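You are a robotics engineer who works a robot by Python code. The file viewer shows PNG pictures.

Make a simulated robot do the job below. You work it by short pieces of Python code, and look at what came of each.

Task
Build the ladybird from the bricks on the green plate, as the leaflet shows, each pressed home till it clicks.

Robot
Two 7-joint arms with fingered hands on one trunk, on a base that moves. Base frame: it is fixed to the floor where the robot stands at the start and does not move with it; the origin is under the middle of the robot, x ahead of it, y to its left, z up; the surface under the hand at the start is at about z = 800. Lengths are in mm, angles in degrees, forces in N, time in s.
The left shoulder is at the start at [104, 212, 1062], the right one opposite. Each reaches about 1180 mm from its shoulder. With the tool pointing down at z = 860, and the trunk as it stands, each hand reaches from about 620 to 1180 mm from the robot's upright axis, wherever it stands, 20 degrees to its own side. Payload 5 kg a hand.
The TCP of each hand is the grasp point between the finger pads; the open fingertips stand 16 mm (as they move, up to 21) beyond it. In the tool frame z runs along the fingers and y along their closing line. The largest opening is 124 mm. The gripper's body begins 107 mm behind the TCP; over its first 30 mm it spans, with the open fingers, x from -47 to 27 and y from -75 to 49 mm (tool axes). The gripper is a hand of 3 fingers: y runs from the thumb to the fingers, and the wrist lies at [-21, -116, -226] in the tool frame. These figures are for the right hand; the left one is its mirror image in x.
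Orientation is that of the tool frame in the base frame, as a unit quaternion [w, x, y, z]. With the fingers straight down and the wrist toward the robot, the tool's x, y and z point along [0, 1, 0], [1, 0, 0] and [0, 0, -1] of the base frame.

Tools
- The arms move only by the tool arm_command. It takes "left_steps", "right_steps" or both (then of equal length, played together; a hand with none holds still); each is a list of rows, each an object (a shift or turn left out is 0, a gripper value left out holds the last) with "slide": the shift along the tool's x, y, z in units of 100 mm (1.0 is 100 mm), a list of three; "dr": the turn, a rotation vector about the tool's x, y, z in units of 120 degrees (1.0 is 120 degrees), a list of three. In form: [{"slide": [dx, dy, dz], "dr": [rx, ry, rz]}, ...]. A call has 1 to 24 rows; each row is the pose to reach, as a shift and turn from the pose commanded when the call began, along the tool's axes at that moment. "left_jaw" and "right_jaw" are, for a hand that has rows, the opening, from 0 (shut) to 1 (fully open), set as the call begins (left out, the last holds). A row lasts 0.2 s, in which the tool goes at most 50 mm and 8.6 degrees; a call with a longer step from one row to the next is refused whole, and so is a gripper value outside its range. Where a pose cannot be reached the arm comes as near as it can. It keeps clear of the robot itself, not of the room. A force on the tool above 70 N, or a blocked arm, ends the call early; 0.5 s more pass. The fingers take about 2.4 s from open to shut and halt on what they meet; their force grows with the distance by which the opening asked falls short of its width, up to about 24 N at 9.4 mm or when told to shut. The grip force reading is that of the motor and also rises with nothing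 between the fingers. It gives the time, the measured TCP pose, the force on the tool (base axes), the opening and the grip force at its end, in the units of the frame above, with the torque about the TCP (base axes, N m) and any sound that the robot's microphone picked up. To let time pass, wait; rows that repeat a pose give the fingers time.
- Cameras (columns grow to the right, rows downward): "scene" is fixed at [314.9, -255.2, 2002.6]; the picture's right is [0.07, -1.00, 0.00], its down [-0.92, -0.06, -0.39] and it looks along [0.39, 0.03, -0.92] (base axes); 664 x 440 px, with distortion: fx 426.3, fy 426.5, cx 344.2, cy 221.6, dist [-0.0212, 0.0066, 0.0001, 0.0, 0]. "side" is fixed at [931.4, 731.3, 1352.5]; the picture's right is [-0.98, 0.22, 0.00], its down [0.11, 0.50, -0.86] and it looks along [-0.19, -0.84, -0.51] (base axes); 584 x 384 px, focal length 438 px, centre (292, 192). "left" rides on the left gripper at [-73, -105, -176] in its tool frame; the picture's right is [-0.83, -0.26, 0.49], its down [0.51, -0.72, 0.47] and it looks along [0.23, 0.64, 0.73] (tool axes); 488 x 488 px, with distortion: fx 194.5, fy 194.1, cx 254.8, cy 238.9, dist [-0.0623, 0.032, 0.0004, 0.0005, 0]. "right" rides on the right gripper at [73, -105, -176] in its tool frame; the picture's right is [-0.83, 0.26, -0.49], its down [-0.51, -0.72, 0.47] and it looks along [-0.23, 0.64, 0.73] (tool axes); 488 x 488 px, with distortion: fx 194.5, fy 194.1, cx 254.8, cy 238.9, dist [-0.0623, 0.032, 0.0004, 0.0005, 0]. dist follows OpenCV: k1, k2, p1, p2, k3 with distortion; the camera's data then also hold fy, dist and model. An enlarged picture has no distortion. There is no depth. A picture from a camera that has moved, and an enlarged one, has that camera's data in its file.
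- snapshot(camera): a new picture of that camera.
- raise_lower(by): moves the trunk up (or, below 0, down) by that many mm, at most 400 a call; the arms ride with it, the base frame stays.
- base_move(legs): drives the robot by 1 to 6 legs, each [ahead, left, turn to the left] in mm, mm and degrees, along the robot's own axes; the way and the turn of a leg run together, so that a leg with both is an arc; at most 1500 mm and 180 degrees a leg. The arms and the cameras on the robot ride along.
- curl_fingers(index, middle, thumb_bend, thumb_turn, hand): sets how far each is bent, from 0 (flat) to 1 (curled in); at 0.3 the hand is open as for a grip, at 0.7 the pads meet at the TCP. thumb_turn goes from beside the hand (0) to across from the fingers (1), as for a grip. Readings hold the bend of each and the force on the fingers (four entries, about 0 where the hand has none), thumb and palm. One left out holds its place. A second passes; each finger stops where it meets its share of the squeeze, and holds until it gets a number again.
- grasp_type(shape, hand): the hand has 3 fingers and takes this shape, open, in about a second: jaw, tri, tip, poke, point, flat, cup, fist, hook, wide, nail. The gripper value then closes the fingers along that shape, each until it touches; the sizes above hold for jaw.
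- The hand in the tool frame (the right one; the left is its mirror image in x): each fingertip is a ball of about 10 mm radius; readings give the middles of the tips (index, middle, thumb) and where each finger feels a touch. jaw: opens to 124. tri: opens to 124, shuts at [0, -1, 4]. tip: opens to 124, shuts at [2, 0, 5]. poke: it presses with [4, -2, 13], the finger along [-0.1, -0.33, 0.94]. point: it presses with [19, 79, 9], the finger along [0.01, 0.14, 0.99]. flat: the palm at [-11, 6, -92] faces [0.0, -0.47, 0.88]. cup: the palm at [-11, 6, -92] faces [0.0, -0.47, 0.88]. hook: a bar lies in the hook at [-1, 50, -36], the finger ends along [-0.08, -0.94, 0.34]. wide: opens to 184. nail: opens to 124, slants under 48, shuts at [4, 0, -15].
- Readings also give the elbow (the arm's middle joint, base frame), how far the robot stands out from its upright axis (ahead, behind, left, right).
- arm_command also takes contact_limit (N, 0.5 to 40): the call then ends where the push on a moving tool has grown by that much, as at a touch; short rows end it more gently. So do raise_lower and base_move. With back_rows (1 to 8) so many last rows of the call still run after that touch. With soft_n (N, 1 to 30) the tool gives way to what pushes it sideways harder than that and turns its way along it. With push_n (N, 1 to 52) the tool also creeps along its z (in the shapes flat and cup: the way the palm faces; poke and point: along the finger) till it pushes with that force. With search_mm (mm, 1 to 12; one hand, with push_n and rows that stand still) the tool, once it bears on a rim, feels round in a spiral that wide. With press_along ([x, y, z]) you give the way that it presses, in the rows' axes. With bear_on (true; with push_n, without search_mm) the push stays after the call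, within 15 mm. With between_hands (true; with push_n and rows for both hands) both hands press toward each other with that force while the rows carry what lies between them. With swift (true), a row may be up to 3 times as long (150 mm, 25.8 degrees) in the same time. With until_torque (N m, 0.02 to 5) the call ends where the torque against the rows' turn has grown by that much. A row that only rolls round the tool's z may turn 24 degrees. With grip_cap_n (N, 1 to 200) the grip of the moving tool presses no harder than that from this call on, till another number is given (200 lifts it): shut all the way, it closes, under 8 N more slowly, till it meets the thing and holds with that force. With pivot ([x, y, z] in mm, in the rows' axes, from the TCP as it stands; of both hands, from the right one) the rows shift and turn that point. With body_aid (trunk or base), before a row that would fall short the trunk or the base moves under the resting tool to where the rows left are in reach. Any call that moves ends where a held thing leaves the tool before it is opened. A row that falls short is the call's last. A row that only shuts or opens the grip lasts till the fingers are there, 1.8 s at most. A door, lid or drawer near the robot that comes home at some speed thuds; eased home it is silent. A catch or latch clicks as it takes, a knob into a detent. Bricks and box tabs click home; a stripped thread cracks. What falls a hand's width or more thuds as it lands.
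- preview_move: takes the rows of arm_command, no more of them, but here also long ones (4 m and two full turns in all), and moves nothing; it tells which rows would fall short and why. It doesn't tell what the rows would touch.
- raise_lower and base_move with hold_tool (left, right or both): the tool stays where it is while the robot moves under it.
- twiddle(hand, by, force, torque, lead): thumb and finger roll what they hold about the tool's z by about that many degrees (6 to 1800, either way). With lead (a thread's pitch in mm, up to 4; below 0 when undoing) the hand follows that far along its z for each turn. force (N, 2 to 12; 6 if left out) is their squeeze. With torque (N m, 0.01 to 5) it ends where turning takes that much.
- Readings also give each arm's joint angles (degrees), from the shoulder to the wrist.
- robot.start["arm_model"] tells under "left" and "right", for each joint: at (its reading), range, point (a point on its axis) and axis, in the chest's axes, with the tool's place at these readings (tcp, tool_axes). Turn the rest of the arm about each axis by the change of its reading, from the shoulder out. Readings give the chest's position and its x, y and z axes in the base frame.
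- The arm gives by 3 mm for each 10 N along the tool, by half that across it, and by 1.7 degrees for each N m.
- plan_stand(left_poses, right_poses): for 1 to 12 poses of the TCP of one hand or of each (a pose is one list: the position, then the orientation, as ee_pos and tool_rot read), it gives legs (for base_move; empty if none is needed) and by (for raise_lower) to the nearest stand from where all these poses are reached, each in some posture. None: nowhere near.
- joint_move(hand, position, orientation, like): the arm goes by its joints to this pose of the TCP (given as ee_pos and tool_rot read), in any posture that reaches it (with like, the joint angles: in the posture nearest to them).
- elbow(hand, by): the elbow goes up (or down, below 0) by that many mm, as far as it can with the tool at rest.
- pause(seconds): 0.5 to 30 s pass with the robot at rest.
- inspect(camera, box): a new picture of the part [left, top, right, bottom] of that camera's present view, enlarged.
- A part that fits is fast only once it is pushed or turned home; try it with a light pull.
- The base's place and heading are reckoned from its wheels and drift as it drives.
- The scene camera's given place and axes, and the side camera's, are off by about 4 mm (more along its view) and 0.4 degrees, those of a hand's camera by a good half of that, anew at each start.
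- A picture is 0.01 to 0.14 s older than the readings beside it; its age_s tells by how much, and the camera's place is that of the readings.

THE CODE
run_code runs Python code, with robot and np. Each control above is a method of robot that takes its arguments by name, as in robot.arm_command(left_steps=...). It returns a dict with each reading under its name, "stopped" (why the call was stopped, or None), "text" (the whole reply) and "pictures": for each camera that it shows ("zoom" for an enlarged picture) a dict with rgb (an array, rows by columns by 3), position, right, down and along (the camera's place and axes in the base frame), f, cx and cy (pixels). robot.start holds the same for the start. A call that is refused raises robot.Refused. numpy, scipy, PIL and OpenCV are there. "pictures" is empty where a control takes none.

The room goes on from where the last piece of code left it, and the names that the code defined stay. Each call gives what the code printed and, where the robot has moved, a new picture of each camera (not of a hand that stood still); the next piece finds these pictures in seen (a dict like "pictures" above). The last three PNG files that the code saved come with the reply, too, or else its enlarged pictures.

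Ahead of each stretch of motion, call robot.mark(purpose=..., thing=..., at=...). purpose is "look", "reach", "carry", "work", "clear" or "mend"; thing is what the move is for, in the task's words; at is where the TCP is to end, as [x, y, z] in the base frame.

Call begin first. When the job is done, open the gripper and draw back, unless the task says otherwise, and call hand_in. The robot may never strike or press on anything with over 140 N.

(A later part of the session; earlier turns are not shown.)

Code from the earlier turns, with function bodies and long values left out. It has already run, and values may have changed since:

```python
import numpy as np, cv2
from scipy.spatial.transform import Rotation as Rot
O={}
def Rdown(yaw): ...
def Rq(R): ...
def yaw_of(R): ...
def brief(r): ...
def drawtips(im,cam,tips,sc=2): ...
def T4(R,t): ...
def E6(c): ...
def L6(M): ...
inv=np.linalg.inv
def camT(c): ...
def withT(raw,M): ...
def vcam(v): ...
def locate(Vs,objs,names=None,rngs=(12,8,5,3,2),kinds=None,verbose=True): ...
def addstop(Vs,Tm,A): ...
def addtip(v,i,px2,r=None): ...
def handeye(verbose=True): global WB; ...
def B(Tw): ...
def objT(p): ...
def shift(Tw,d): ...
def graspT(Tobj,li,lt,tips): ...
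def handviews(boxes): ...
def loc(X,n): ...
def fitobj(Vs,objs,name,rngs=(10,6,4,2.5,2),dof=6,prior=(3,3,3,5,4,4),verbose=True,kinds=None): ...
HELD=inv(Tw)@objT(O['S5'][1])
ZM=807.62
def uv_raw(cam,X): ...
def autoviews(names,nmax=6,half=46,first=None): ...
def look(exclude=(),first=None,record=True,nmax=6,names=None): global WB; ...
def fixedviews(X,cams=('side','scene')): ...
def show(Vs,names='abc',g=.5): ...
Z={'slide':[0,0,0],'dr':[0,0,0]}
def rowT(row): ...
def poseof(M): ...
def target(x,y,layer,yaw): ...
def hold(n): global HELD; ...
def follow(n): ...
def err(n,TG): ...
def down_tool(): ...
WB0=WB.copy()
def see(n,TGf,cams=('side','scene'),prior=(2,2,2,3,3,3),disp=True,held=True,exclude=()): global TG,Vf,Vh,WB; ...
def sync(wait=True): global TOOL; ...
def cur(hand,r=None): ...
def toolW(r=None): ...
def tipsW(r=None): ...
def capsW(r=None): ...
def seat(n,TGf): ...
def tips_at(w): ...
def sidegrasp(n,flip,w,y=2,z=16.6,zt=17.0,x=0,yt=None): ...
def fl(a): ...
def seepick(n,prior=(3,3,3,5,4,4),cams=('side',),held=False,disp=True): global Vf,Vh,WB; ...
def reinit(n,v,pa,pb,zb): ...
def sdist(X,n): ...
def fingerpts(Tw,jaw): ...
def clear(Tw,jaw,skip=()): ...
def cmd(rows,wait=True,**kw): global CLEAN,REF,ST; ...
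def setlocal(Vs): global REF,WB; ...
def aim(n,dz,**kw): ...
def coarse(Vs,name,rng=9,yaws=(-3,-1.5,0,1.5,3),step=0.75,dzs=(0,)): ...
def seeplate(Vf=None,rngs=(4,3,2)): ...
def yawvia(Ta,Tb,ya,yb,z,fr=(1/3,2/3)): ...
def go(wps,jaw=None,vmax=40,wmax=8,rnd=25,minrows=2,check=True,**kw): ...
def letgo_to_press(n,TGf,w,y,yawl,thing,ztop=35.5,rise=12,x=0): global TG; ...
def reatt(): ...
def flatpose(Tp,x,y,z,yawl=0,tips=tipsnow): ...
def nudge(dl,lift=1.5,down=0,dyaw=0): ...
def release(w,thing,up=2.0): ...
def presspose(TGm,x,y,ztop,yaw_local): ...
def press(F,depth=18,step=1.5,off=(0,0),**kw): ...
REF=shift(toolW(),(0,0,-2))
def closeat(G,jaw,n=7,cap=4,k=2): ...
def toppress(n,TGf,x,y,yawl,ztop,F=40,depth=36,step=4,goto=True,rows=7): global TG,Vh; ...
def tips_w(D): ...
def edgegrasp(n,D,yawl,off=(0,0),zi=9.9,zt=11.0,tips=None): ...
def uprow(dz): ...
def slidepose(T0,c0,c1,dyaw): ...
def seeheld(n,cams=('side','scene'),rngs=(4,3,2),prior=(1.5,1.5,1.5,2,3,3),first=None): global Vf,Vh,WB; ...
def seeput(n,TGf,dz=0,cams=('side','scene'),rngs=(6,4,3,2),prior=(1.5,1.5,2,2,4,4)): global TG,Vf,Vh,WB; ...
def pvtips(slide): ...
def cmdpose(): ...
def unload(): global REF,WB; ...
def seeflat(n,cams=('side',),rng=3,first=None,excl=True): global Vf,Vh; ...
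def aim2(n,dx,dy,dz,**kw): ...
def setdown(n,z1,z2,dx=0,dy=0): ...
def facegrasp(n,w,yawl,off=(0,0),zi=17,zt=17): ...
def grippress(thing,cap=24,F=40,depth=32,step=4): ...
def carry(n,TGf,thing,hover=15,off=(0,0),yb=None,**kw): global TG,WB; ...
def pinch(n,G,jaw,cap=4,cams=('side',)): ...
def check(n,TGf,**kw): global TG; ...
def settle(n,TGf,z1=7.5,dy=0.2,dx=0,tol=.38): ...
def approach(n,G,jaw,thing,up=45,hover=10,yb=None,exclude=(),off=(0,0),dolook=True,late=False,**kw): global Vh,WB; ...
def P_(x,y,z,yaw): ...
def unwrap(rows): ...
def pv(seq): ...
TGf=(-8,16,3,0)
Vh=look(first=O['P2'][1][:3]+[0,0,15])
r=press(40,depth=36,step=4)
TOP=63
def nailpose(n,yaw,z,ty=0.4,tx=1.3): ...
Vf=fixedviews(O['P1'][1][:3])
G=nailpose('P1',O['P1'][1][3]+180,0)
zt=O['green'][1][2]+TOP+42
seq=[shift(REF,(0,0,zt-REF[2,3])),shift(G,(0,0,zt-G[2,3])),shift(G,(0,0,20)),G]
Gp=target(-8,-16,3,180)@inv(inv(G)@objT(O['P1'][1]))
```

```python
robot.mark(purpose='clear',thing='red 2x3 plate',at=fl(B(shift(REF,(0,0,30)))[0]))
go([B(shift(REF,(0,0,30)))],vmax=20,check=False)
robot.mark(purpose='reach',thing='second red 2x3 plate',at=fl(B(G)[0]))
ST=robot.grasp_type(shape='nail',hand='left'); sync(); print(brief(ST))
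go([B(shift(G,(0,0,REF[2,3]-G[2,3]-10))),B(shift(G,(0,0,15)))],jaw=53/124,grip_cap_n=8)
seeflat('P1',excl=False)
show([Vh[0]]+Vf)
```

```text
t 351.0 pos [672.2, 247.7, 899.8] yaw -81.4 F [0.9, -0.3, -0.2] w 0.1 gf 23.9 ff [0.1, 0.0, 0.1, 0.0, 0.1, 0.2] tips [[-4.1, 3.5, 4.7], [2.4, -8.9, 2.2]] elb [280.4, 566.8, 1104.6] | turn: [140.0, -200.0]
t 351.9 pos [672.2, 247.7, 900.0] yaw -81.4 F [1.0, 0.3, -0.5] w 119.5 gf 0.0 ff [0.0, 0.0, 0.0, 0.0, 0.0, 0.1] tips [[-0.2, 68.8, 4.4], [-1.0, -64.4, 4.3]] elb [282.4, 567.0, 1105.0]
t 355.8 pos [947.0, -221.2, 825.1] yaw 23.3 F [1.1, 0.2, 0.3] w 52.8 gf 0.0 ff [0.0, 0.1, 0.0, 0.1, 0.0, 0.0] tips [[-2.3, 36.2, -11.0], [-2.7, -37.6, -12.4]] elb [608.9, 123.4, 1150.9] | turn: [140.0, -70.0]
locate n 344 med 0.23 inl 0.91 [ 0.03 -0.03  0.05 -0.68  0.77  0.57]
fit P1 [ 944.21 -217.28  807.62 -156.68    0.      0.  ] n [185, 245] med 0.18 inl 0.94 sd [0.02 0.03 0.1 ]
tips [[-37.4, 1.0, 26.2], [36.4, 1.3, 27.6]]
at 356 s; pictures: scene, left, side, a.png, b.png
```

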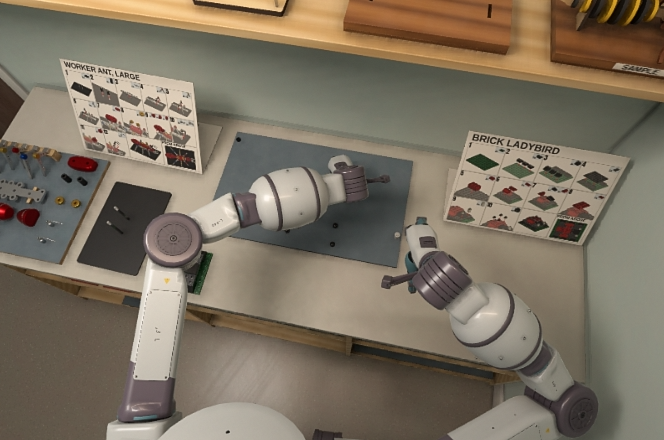

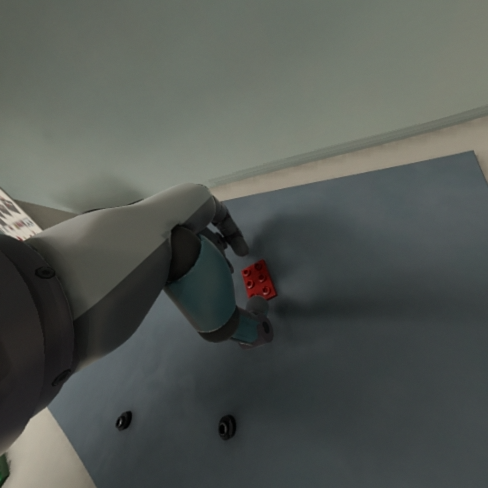

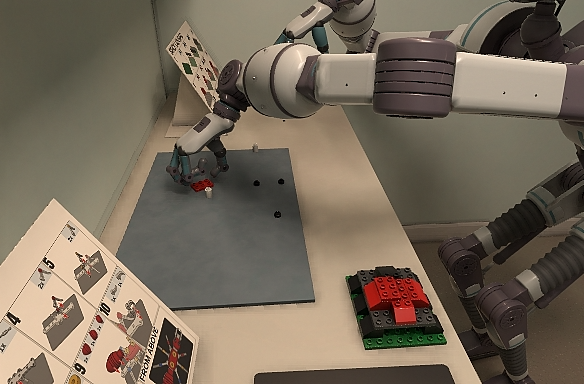

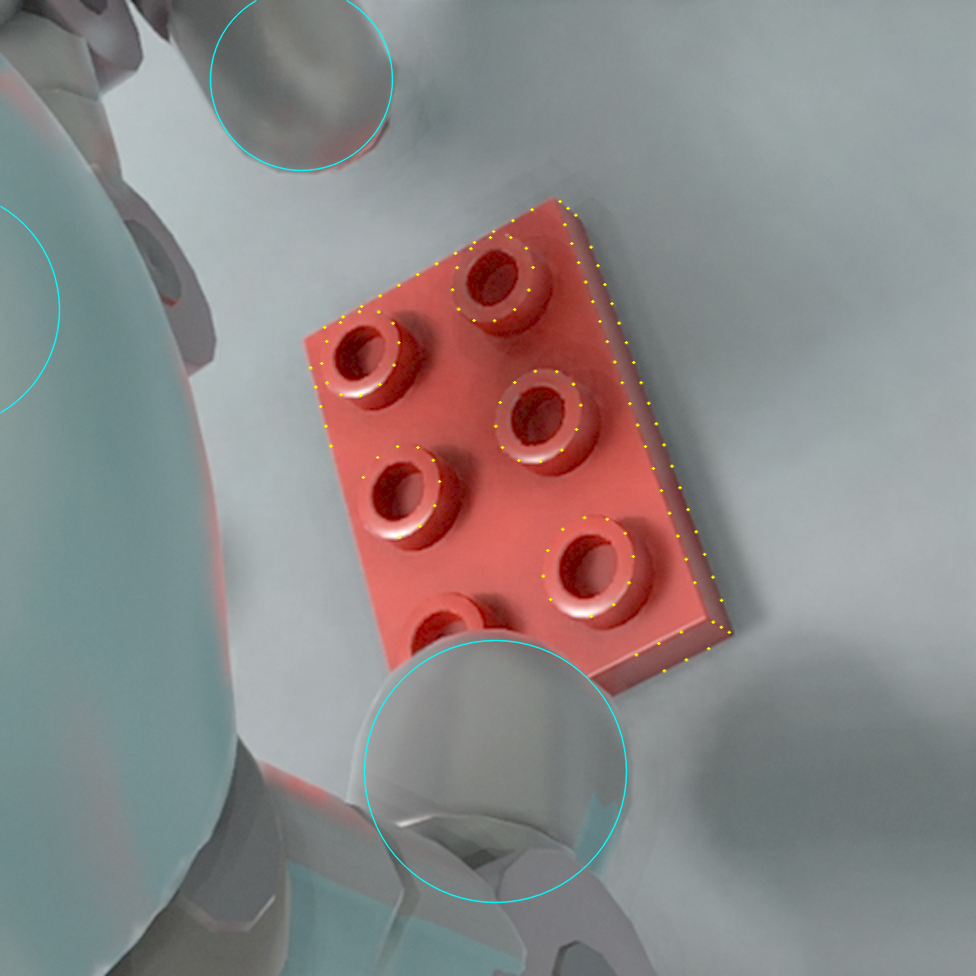

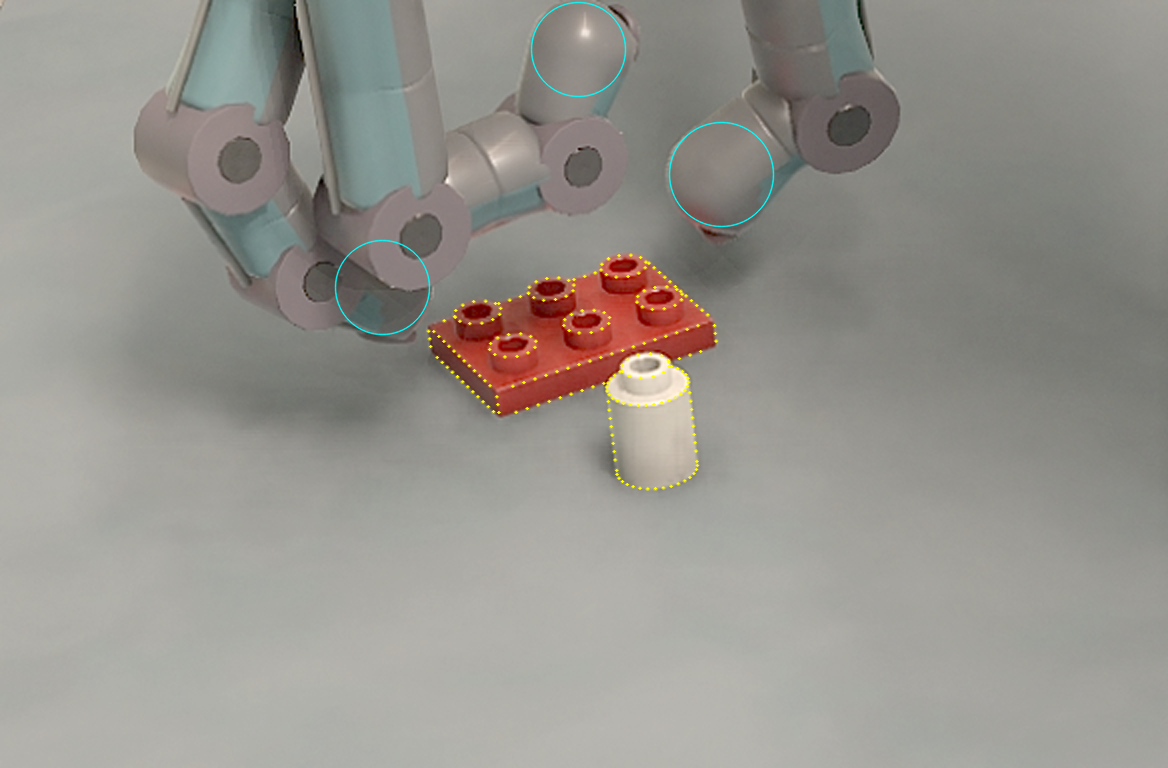

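```python
Rp=objT(O['P1'][1])[:3,:3]
G=shift(toolW(),Rp@[0.5,-0.7,-14.7])
go([B(G)],vmax=8,check=False)
cmd([Z]*6,push_n=4)
tl=loc(tipsW(),'P1'); print(tl.round(1))
if ST['left_contact_force'][2]>2 and tl[0,2]<11.2:
    cmd([Z]*2,left_jaw=0,grip_cap_n=5,push_n=3)
    Vh=look(exclude=['P1'],first=O['P1'][1][:3]+[0,0,4]); Vf=fixedviews(O['P1'][1][:3],('side',))
    fitobj([Vh[0]]+Vf,O,'P1',rngs=(6,4,3,2),prior=(2,2,2,4,4,4))
    print(loc(tipsW(),'P1').round(1))
    show([Vh[0]]+Vf)
```

```text
t 356.9 pos [945.4, -219.6, 808.2] yaw 23.3 F [0.5, -0.2, 2.0] w 52.8 gf 0.0 ff [1.6, 0.0, 0.0, 0.1, 0.1, 0.0] tips [[-2.3, 36.2, -11.0], [-2.7, -37.6, -12.4]] elb [609.1, 124.3, 1140.5] | left_touch: [[-6.5, 33.4, 0.8], -, -] / turn: [140.0, -70.0]
t 358.3 pos [945.2, -219.8, 808.0] yaw 23.4 F [-0.8, -0.3, 3.9] w 52.5 gf 0.0 ff [3.8, 0.1, 0.0, 0.1, 0.0, 0.1] tips [[-2.3, 36.2, -11.0], [-2.7, -37.6, -12.4]] elb [609.1, 124.3, 1140.5] | left_mean force: [-0.09, -0.47, 3.03] / left_touch: [[-6.8, 32.8, 0.3], -, -] / turn: [140.0, -70.0]
[[-36.4  -0.8  10.4]
 [  4.  -15.   56.2]
 [ 37.4  -0.4  11.4]]
t 360.1 pos [946.1, -220.7, 804.9] yaw 23.3 F [-0.3, -0.4, 3.7] w 40.0 gf 5.2 ff [5.2, 0.1, 0.0, 0.0, 5.2, 0.1] tips [[-3.4, 29.4, -14.0], [-3.4, -32.0, -16.2]] elb [613.3, 124.4, 1144.3] | left_mean force: [0.14, -0.22, 3.54] / left_touch: [[1.2, 23.8, -5.7], -, [2.0, -24.3, -7.0]] / turn: [140.0, -70.0]
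locate n 154 med 0.34 inl 0.82 [-0.11 -0.02  0.01 -1.03  0.09  0.9 ]
fit P1 [ 945.13 -216.74  807.43 -157.05    0.      0.17] n [152, 151] med 0.27 inl 0.87 sd [0.04 0.06 0.05 0.11 0.23 0.21]
[[-29.4   1.4  11.5]
 [  4.  -14.1  64.7]
 [ 32.    1.7  13.5]]
at 360 s; pictures: scene, left, side, a.png, b.png
```

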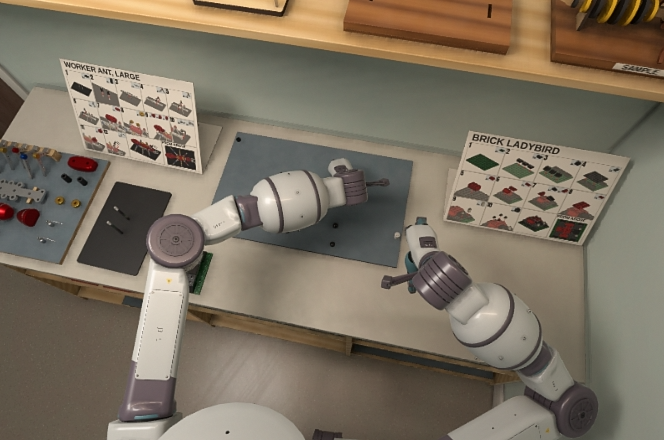

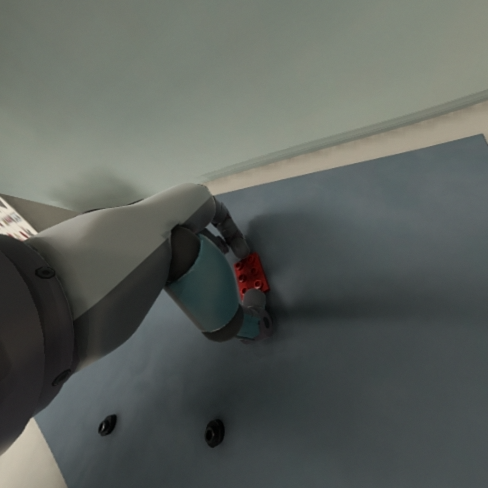

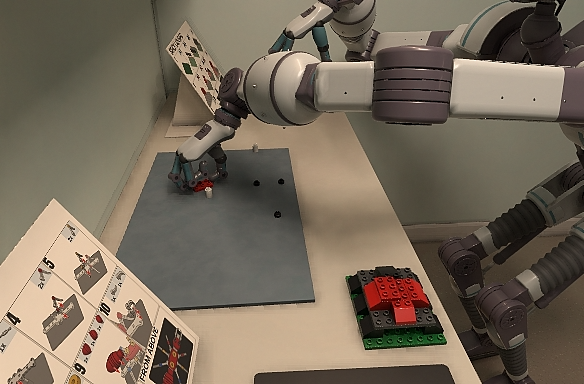

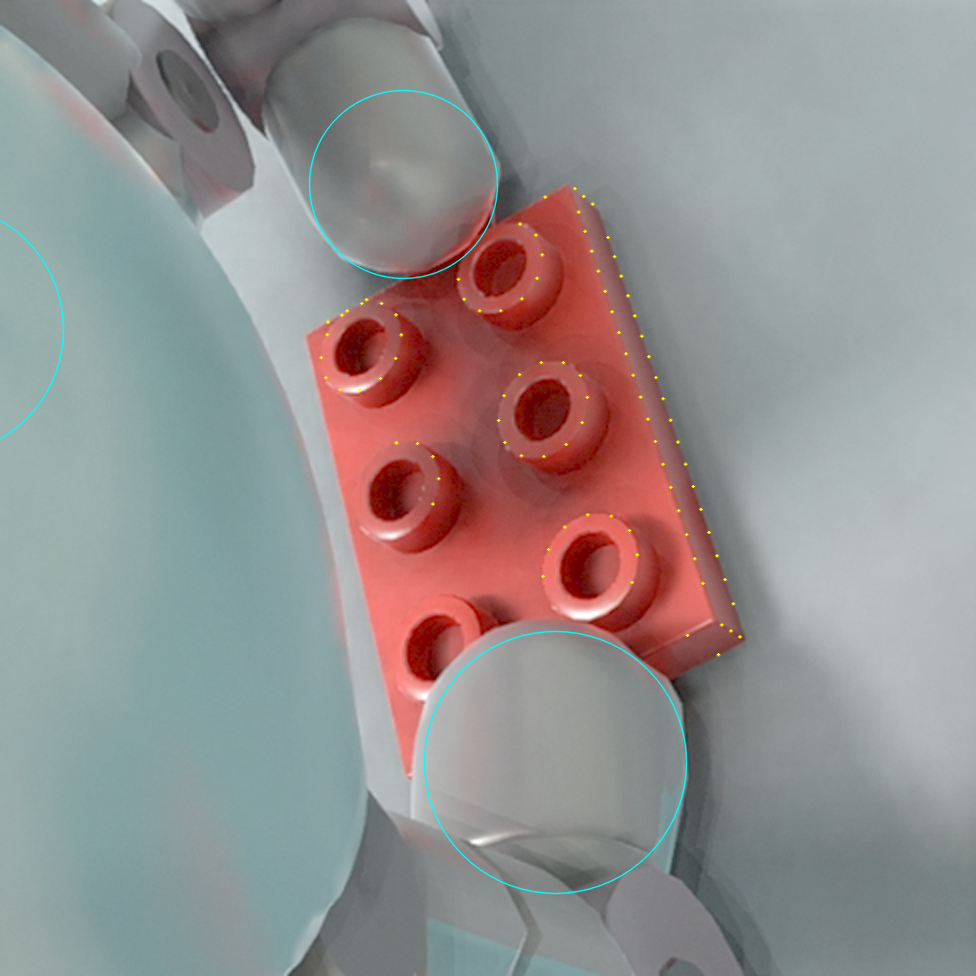

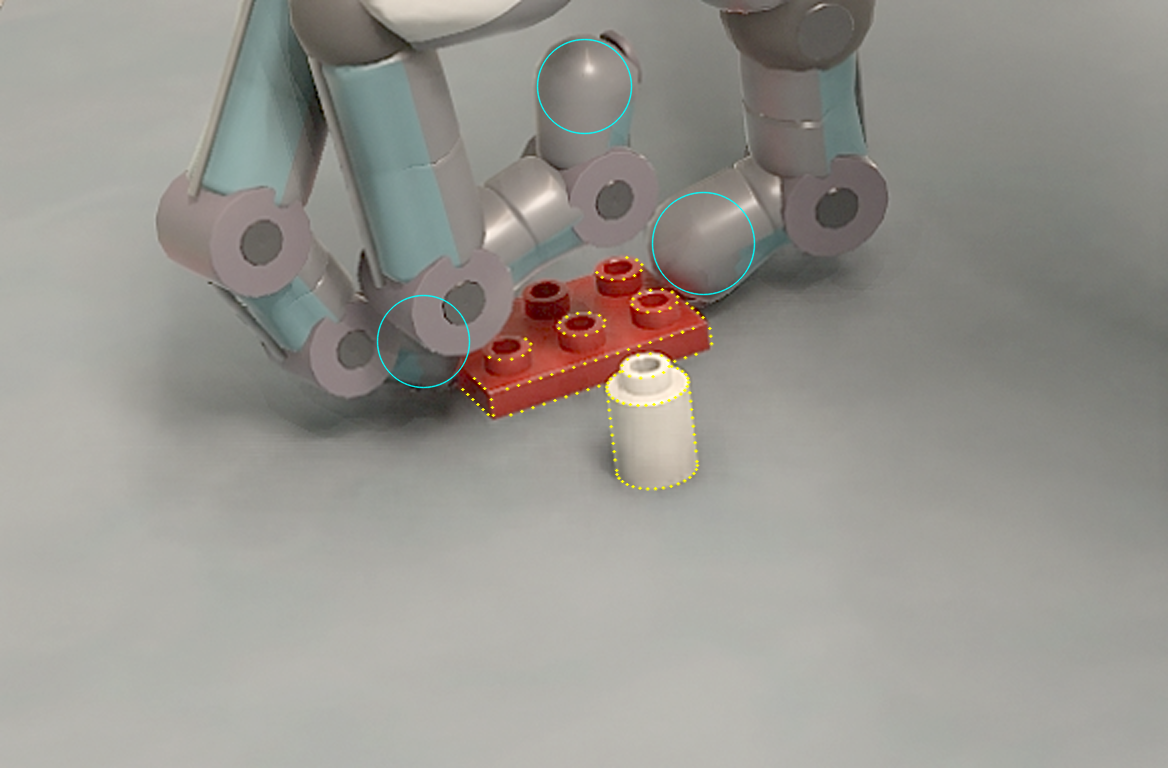

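```python
hold('P1'); TGf=(-8,-16,3,180); TG=target(*TGf)
robot.mark(purpose='carry',thing='second red 2x3 plate',at=fl(TG[:3,3]+[0,0,2]))
cmd([uprow(4),uprow(12),uprow(20),uprow(27)])
seeheld('P1',cams=('side',),rngs=(6,4,3,2),prior=(2,2,2,4,5,5))
print(HELD.round(2))
assert O['P1'][1][2]>ZM+15 and ST['left_finger forces'][0]>3
carry('P1',TGf,'second red 2x3 plate',hover=16)
e=check('P1',TGf); print(HELD.round(2))
show([Vh[0]]+Vf)
```

```text
t 361.4 pos [945.8, -218.7, 831.6] yaw 23.4 F [-0.2, 0.8, 0.4] w 39.7 gf 5.3 ff [4.2, 0.0, 0.0, 0.1, 4.2, 0.1] tips [[-3.0, 29.9, -14.0], [-3.1, -31.1, -15.5]] elb [610.2, 126.3, 1147.3] | left_touch: [[2.4, 23.8, -6.5], -, [2.0, -25.1, -6.3]] / turn: [140.0, -70.0]
locate n 158 med 0.31 inl 0.85 [ 0.1   0.02  0.19  0.86 -0.56 -0.03]
fit P1 [ 945.83 -215.69  831.87 -156.83    1.61    1.4 ] n [158, 168] med 0.20 inl 0.90 sd [0.04 0.05 0.04 0.1  0.19 0.18]
tips [[-29.5, 0.9, 12.3], [31.6, 1.1, 13.2]]
[[ 0.   -1.   -0.04 -1.62]
 [-1.   -0.    0.01  0.31]
 [-0.01  0.04 -1.   -2.01]
 [ 0.    0.    0.    1.  ]]
cmdpose res 0.5 vs reading [ 0.1 -1.1  2.1] [ 0.12 -0.   -0.11]
t 365.4 pos [640.2, 253.0, 864.6] yaw -97.6 F [-0.4, -0.1, 0.3] w 39.7 gf 5.2 ff [5.6, 0.0, 0.0, 0.0, 5.7, 0.0] tips [[-3.6, 30.3, -13.7], [-3.0, -32.9, -16.2]] elb [287.1, 565.2, 1092.7] | left_touch: [[1.6, 23.8, -6.1], -, [2.5, -24.4, -5.8]] / turn: [120.0, -210.0]
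fit green [651.53 249.28 799.77 -97.74   0.     0.  ] n [318, 608] med 0.19 inl 0.90 sd [0.02 0.02 0.02]
locate n 2069 med 0.31 inl 0.82 [ 0.05 -0.08  0.    0.78  1.5  -0.88]
fit P1 [636.57 257.25 864.89  81.93  -1.27  -2.86] n [167, 105, 125] med 0.23 inl 0.86 sd [0.04 0.05 0.05 0.09 0.15 0.21]
tips [[-30.2, 0.9, 12.4], [33.0, 0.5, 14.9]]
ERR [-2.12 -0.1  13.92 -0.33 -3.01  0.87]
[[ 0.01 -1.   -0.09 -1.37]
 [-1.   -0.01 -0.    0.14]
 [-0.    0.09 -1.   -1.43]
 [ 0.    0.    0.    1.  ]]
at 365 s; pictures: scene, left, side, a.png, b.png, c.png
```

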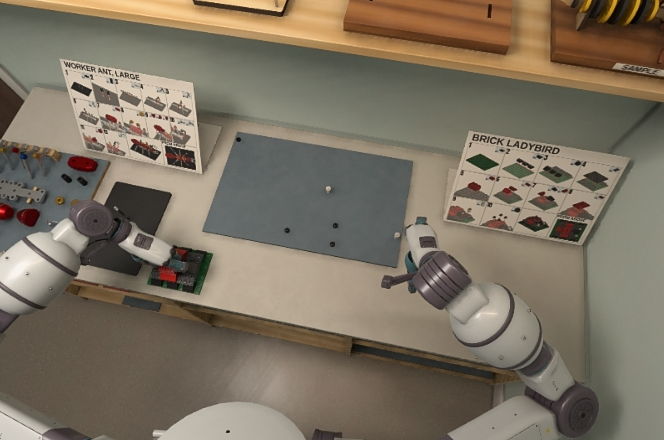

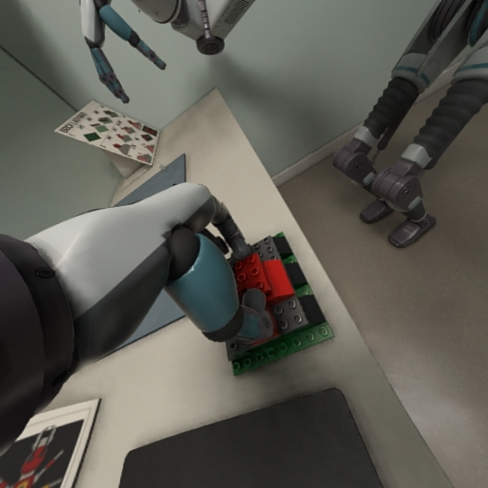

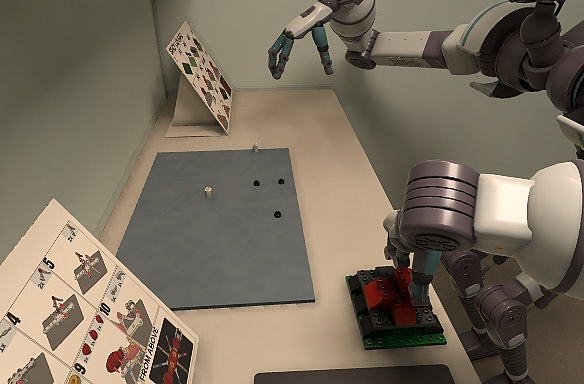

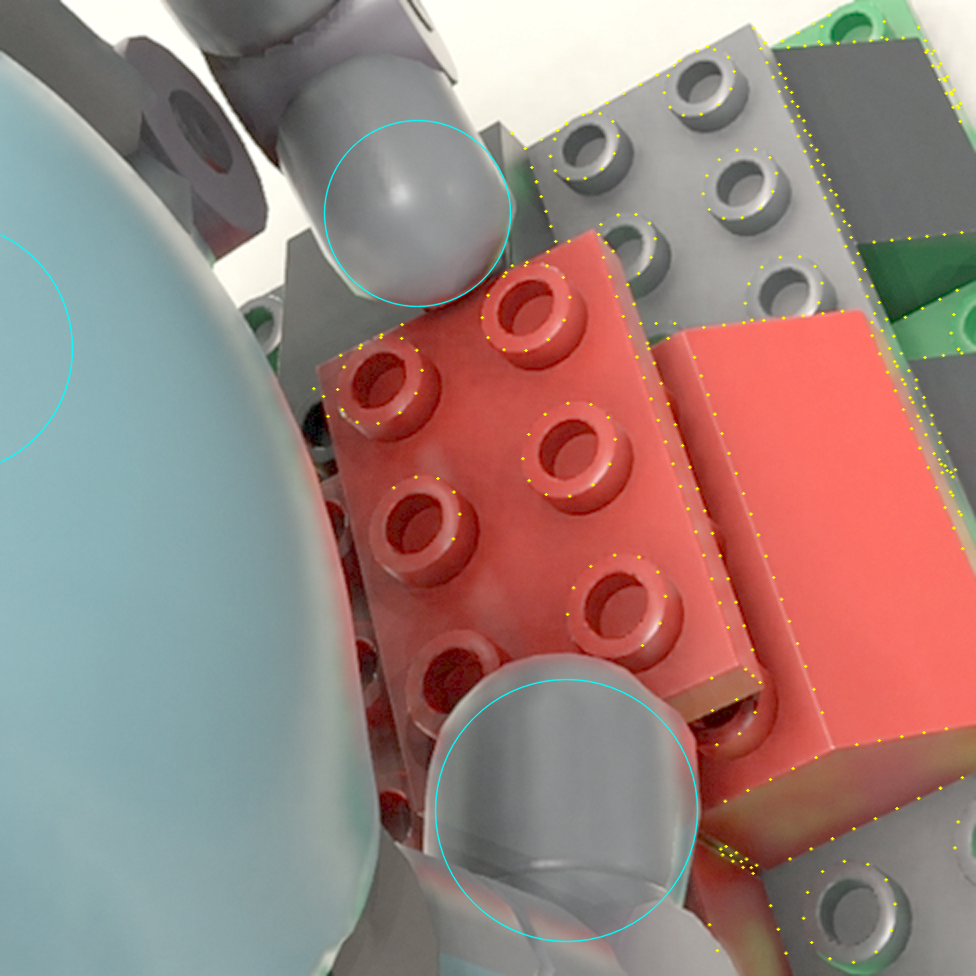

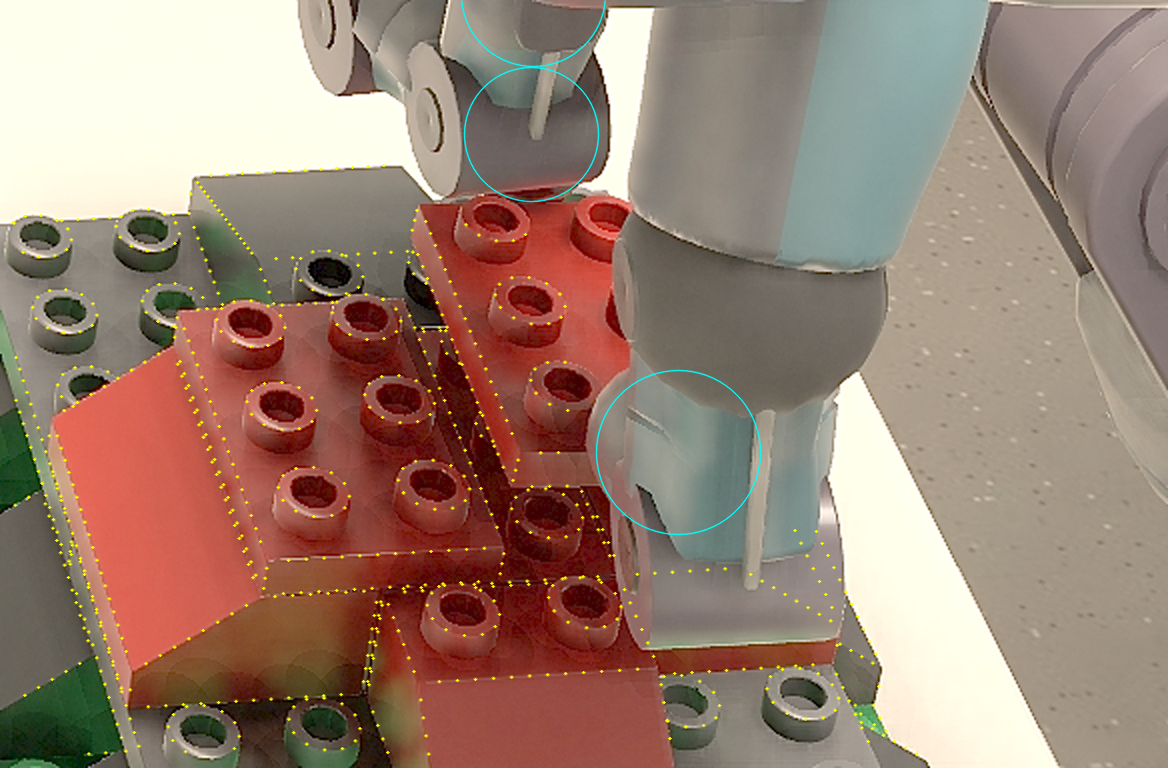

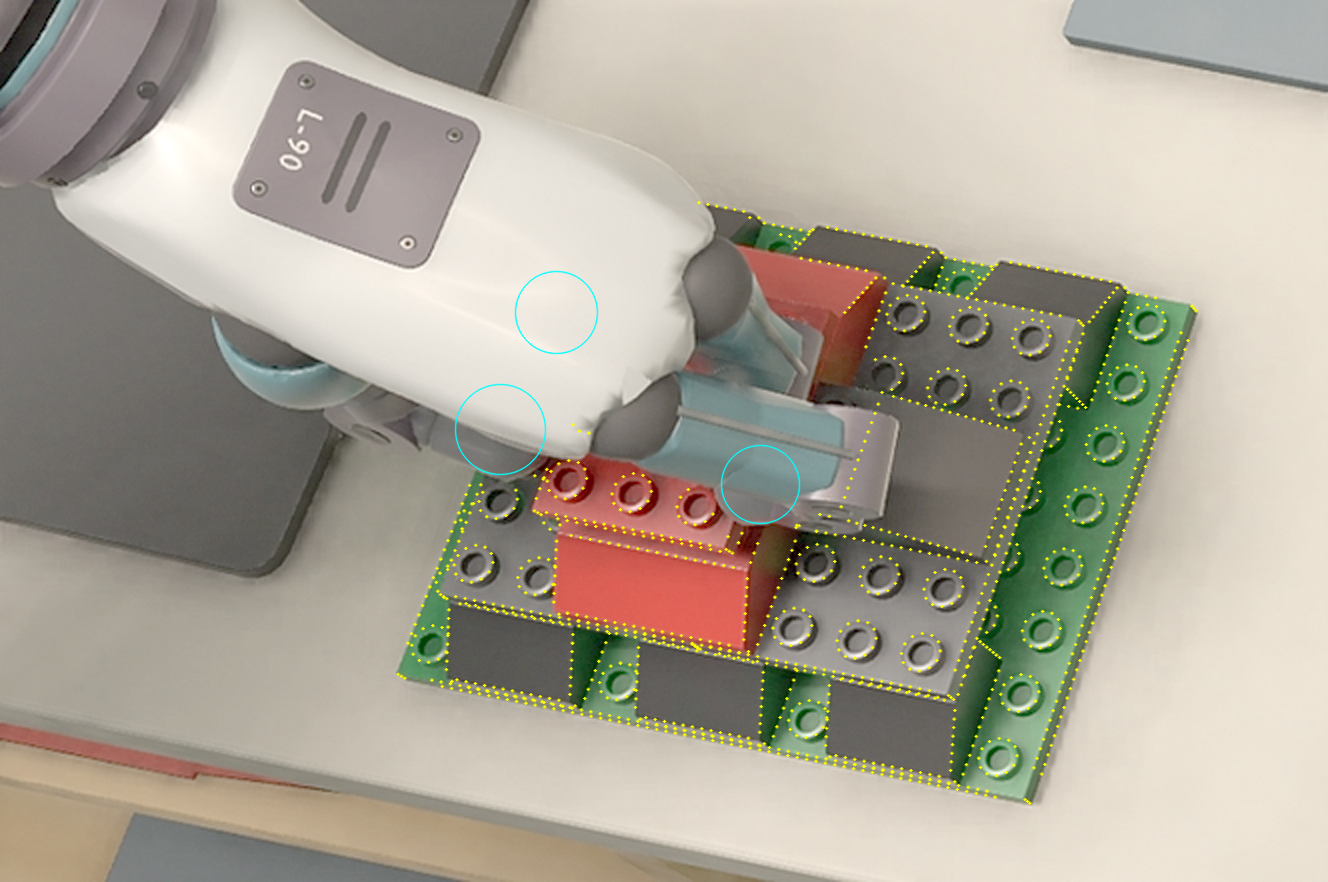

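```python
Tw=toolW(); piv=(Tw@[2,0,-6,1])[:3]; ax=TG[:3,0]
Rr=T4(np.eye(3),piv)@T4(Rot.from_rotvec(ax*np.radians(2.4)).as_matrix(),[0,0,0])@T4(np.eye(3),-piv)
HELD=inv(Tw)@Rr@Tw@HELD
print(poseof(inv(TG)@Tw@HELD))
ok=settle('P1',TGf,z1=8,dy=0.2,dx=0)
print(ok)
show([Vh[0]]+Vf)
```

```text
[-2.12  0.09 14.07 -0.31 -0.61  0.87]
t 366.3 pos [641.3, 255.9, 854.6] yaw -97.1 F [-0.2, -0.6, 2.2] w 40.2 gf 5.1 ff [6.3, 0.0, 0.0, 0.0, 6.4, 0.0] tips [[-4.4, 30.1, -15.4], [-3.0, -32.9, -16.2]] elb [291.4, 565.4, 1090.0] | left_touch: [[2.6, 24.4, -6.2], -, [2.5, -23.5, -6.0]] / turn: [120.0, -210.0]
fit green [651.53 249.28 799.77 -97.74   0.     0.  ] n [319, 607] med 0.19 inl 0.89 sd [0.02 0.02 0.02]
locate n 2509 med 0.28 inl 0.84 [ 0.06  0.02  0.04  0.47 -0.86  0.89]
fit P1 [636.95 260.27 855.08  82.36  -0.16  -0.01] n [180, 87, 120] med 0.24 inl 0.87 sd [0.04 0.05 0.05 0.08 0.15 0.21]
tips [[-30.1, 1.9, 13.4], [32.9, 1.0, 14.5]]
ERR [ 0.93 -0.07  4.11  0.11 -0.03  0.15]
t 367.4 pos [640.3, 255.9, 852.8] yaw -97.1 F [0.7, 0.7, 2.0] w 39.8 gf 4.9 ff [6.5, 0.1, 0.0, 0.0, 6.6, 0.0] tips [[-4.4, 30.1, -15.4], [-3.0, -32.9, -16.2]] elb [288.4, 566.9, 1095.0] | left_touch: [[1.8, 24.8, -7.1], -, [1.7, -24.3, -5.7]] / turn: [120.0, -210.0]
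fit green [651.67 249.31 799.77 -97.74   0.     0.  ] n [315, 614] med 0.19 inl 0.90 sd [0.02 0.02 0.02]
locate n 2503 med 0.30 inl 0.83 [ 0.12  0.02 -0.06  0.39  0.93  0.98]
fit P1 [636.83 259.36 854.31  82.25  -0.1    1.08] n [173, 85, 122] med 0.23 inl 0.89 sd [0.04 0.05 0.06 0.09 0.15 0.21]
tips [[-30.3, 2.0, 13.0], [32.7, 1.2, 14.3]]
ERR [-0.04  0.06  3.34 -0.01  1.06  0.25]
True
at 367 s; pictures: scene, left, side, a.png, b.png, c.png
```

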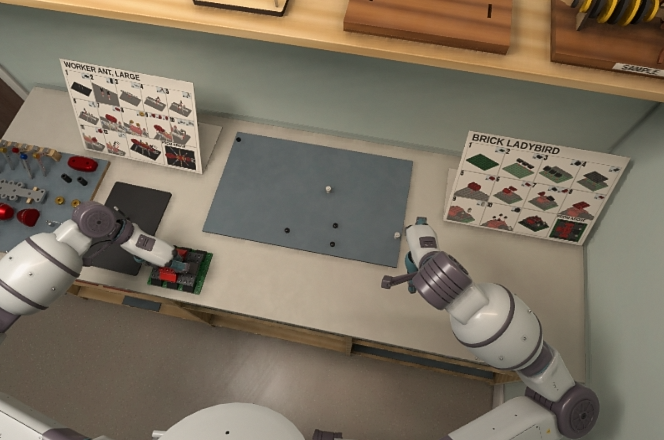

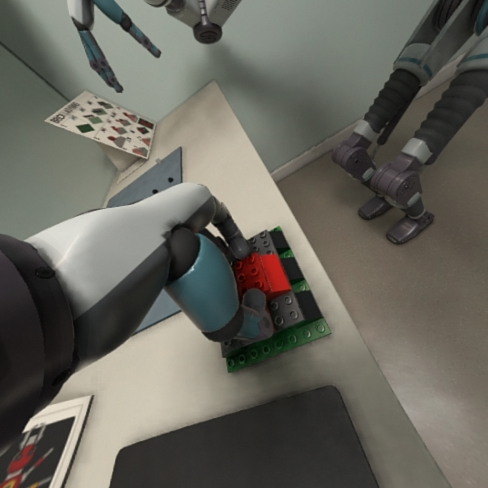

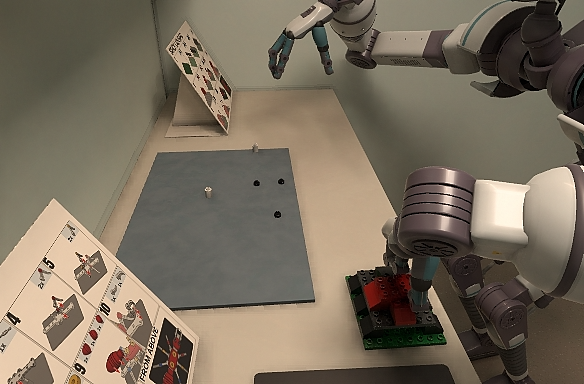

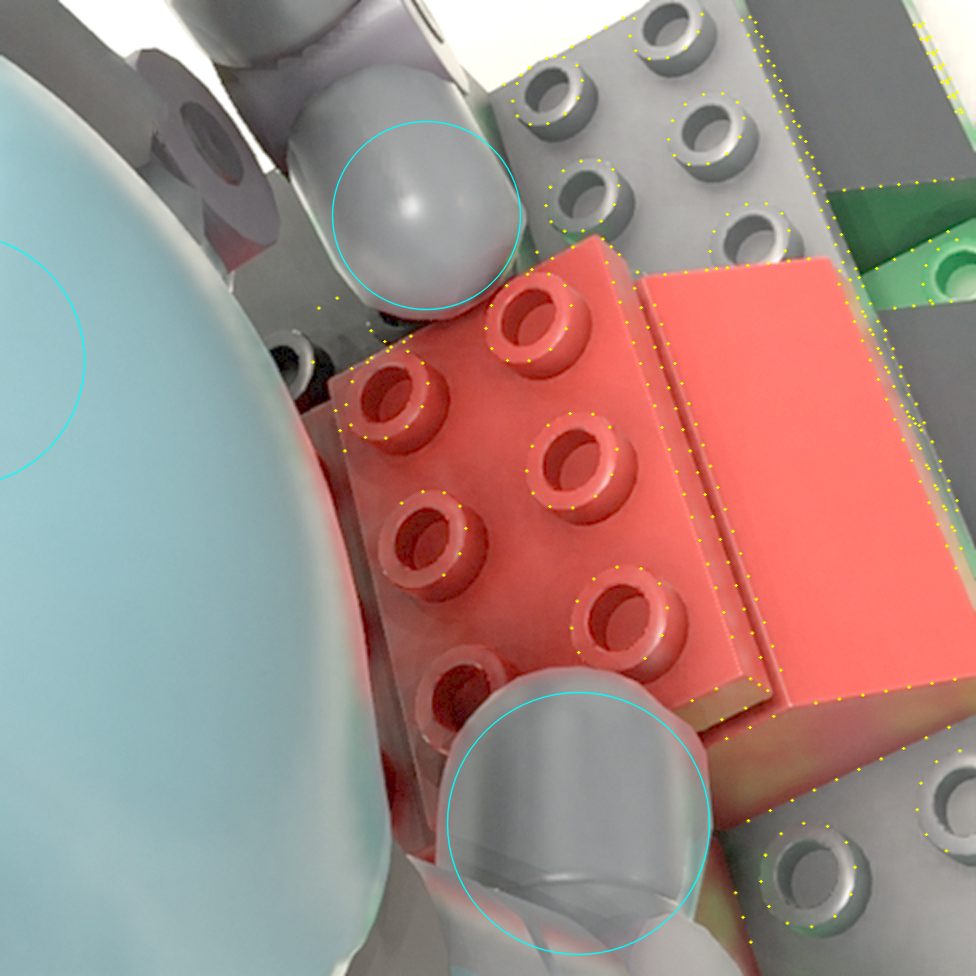

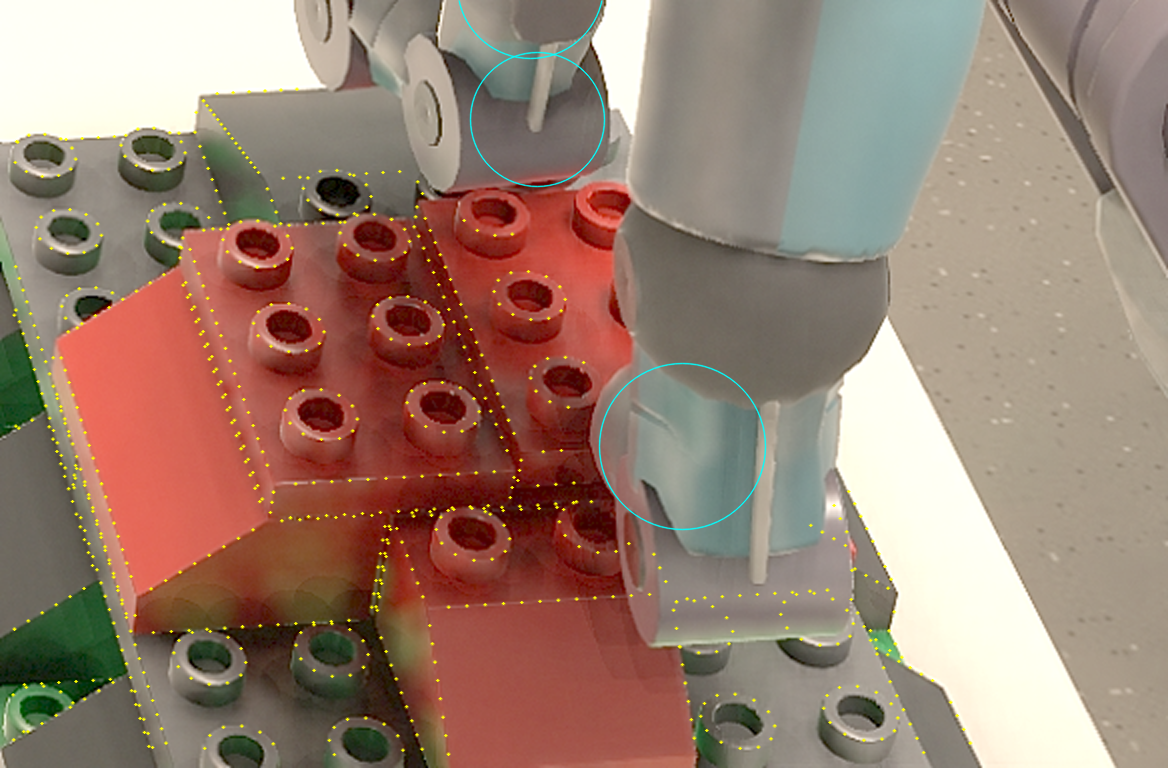

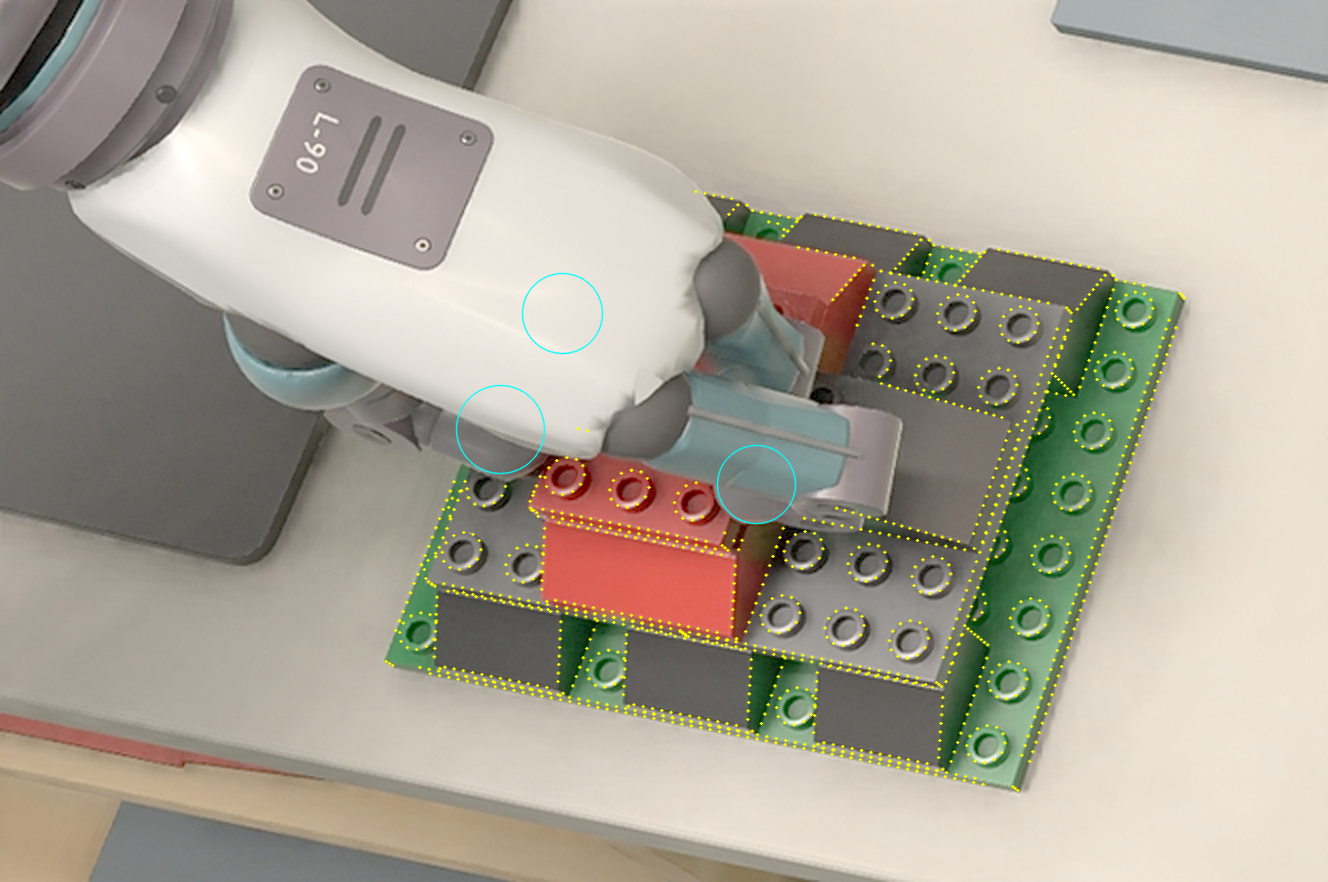

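```python
robot.mark(purpose='clear',thing='second red 2x3 plate',at=fl(cur('left')[0]+[0,0,33]))
cmd([uprow(0.6),uprow(2.0),uprow(3.5)],left_jaw=51/124,wait=False)
assert ST['left_finger forces'][0]<1 and ST['left_finger forces'][4]<1
go([B(shift(REF,(0,0,12))),B(presspose(TG,0,0,29.5,180))],vmax=14,check=False,rnd=6)
e=seeput('P1',TGf,dz=3.3)
assert np.abs(e[:2]).max()<.4 and e[2]<3.9
robot.mark(purpose='work',thing='second red 2x3 plate',at=fl(cur('left')[0]-[0,0,12]))
ST=robot.grasp_type(shape='tip',hand='left'); sync()
go([B(presspose(TG,0,0,28.0,180))],jaw=2/124,vmax=3,minrows=3,check=False,grip_cap_n=24)
Vh=look(first=O['P1'][1][:3]+[0,0,15]); tl=((tipsW()-TG[:3,3])@TG[:3,:3])[[0,2]]; print(tl.round(1))
show([Vh[0]])
```

```text
t 368.8 pos [641.3, 253.8, 854.1] yaw -97.1 F [0.3, 0.2, 0.0] w 50.7 gf 0.0 ff [0.1, 0.0, 0.0, 0.0, 0.0, 0.1] tips [[-3.0, 34.6, -11.9], [-3.0, -36.6, -13.8]] elb [290.1, 564.0, 1097.0] | turn: [120.0, -210.0]
t 370.1 pos [640.5, 253.6, 886.9] yaw -81.1 F [0.4, 0.8, -0.3] w 50.7 gf 0.0 ff [0.0, 0.0, 0.0, 0.1, 0.1, 0.0] tips [[-3.0, 34.6, -11.9], [-3.0, -36.6, -13.8]] elb [249.8, 572.3, 1093.3] | turn: [140.0, -190.0]
fit green [651.57 249.29 799.77 -97.75   0.     0.  ] n [320, 611] med 0.18 inl 0.90 sd [0.02 0.03 0.02]
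locate n 2454 med 0.26 inl 0.86 [ 0.01  0.04  0.03 -0.11 -0.13  0.1 ]
fit P1 [636.8  259.35 854.28  82.28  -0.13   0.87] n [195, 231, 227] med 0.23 inl 0.90 sd [0.03 0.03 0.03 0.08 0.12 0.17]
ERR [-0.02 -0.    3.31  0.03  0.84  0.25] tips [[-35.3, -8.6, 44.3], [33.0, 11.8, 45.4]]
t 373.3 pos [642.6, 253.5, 883.5] yaw -81.2 F [-0.6, 0.0, -0.3] w 95.7 gf 0.0 ff [0.0, 0.0, 0.0, 0.0, 0.0, 0.0] tips [[-0.1, 55.4, 4.8], [-0.3, -58.5, 4.2]] elb [250.6, 576.1, 1092.9] | turn: [140.0, -190.0]
locate n 2512 med 0.24 inl 0.89 [ 0.02  0.05  0.09  0.64 -0.16 -0.01]
[[-55.1 -18.1  29.2]
 [ 54.   14.5  27.3]]
at 376 s; pictures: scene, left, side, a.png
```

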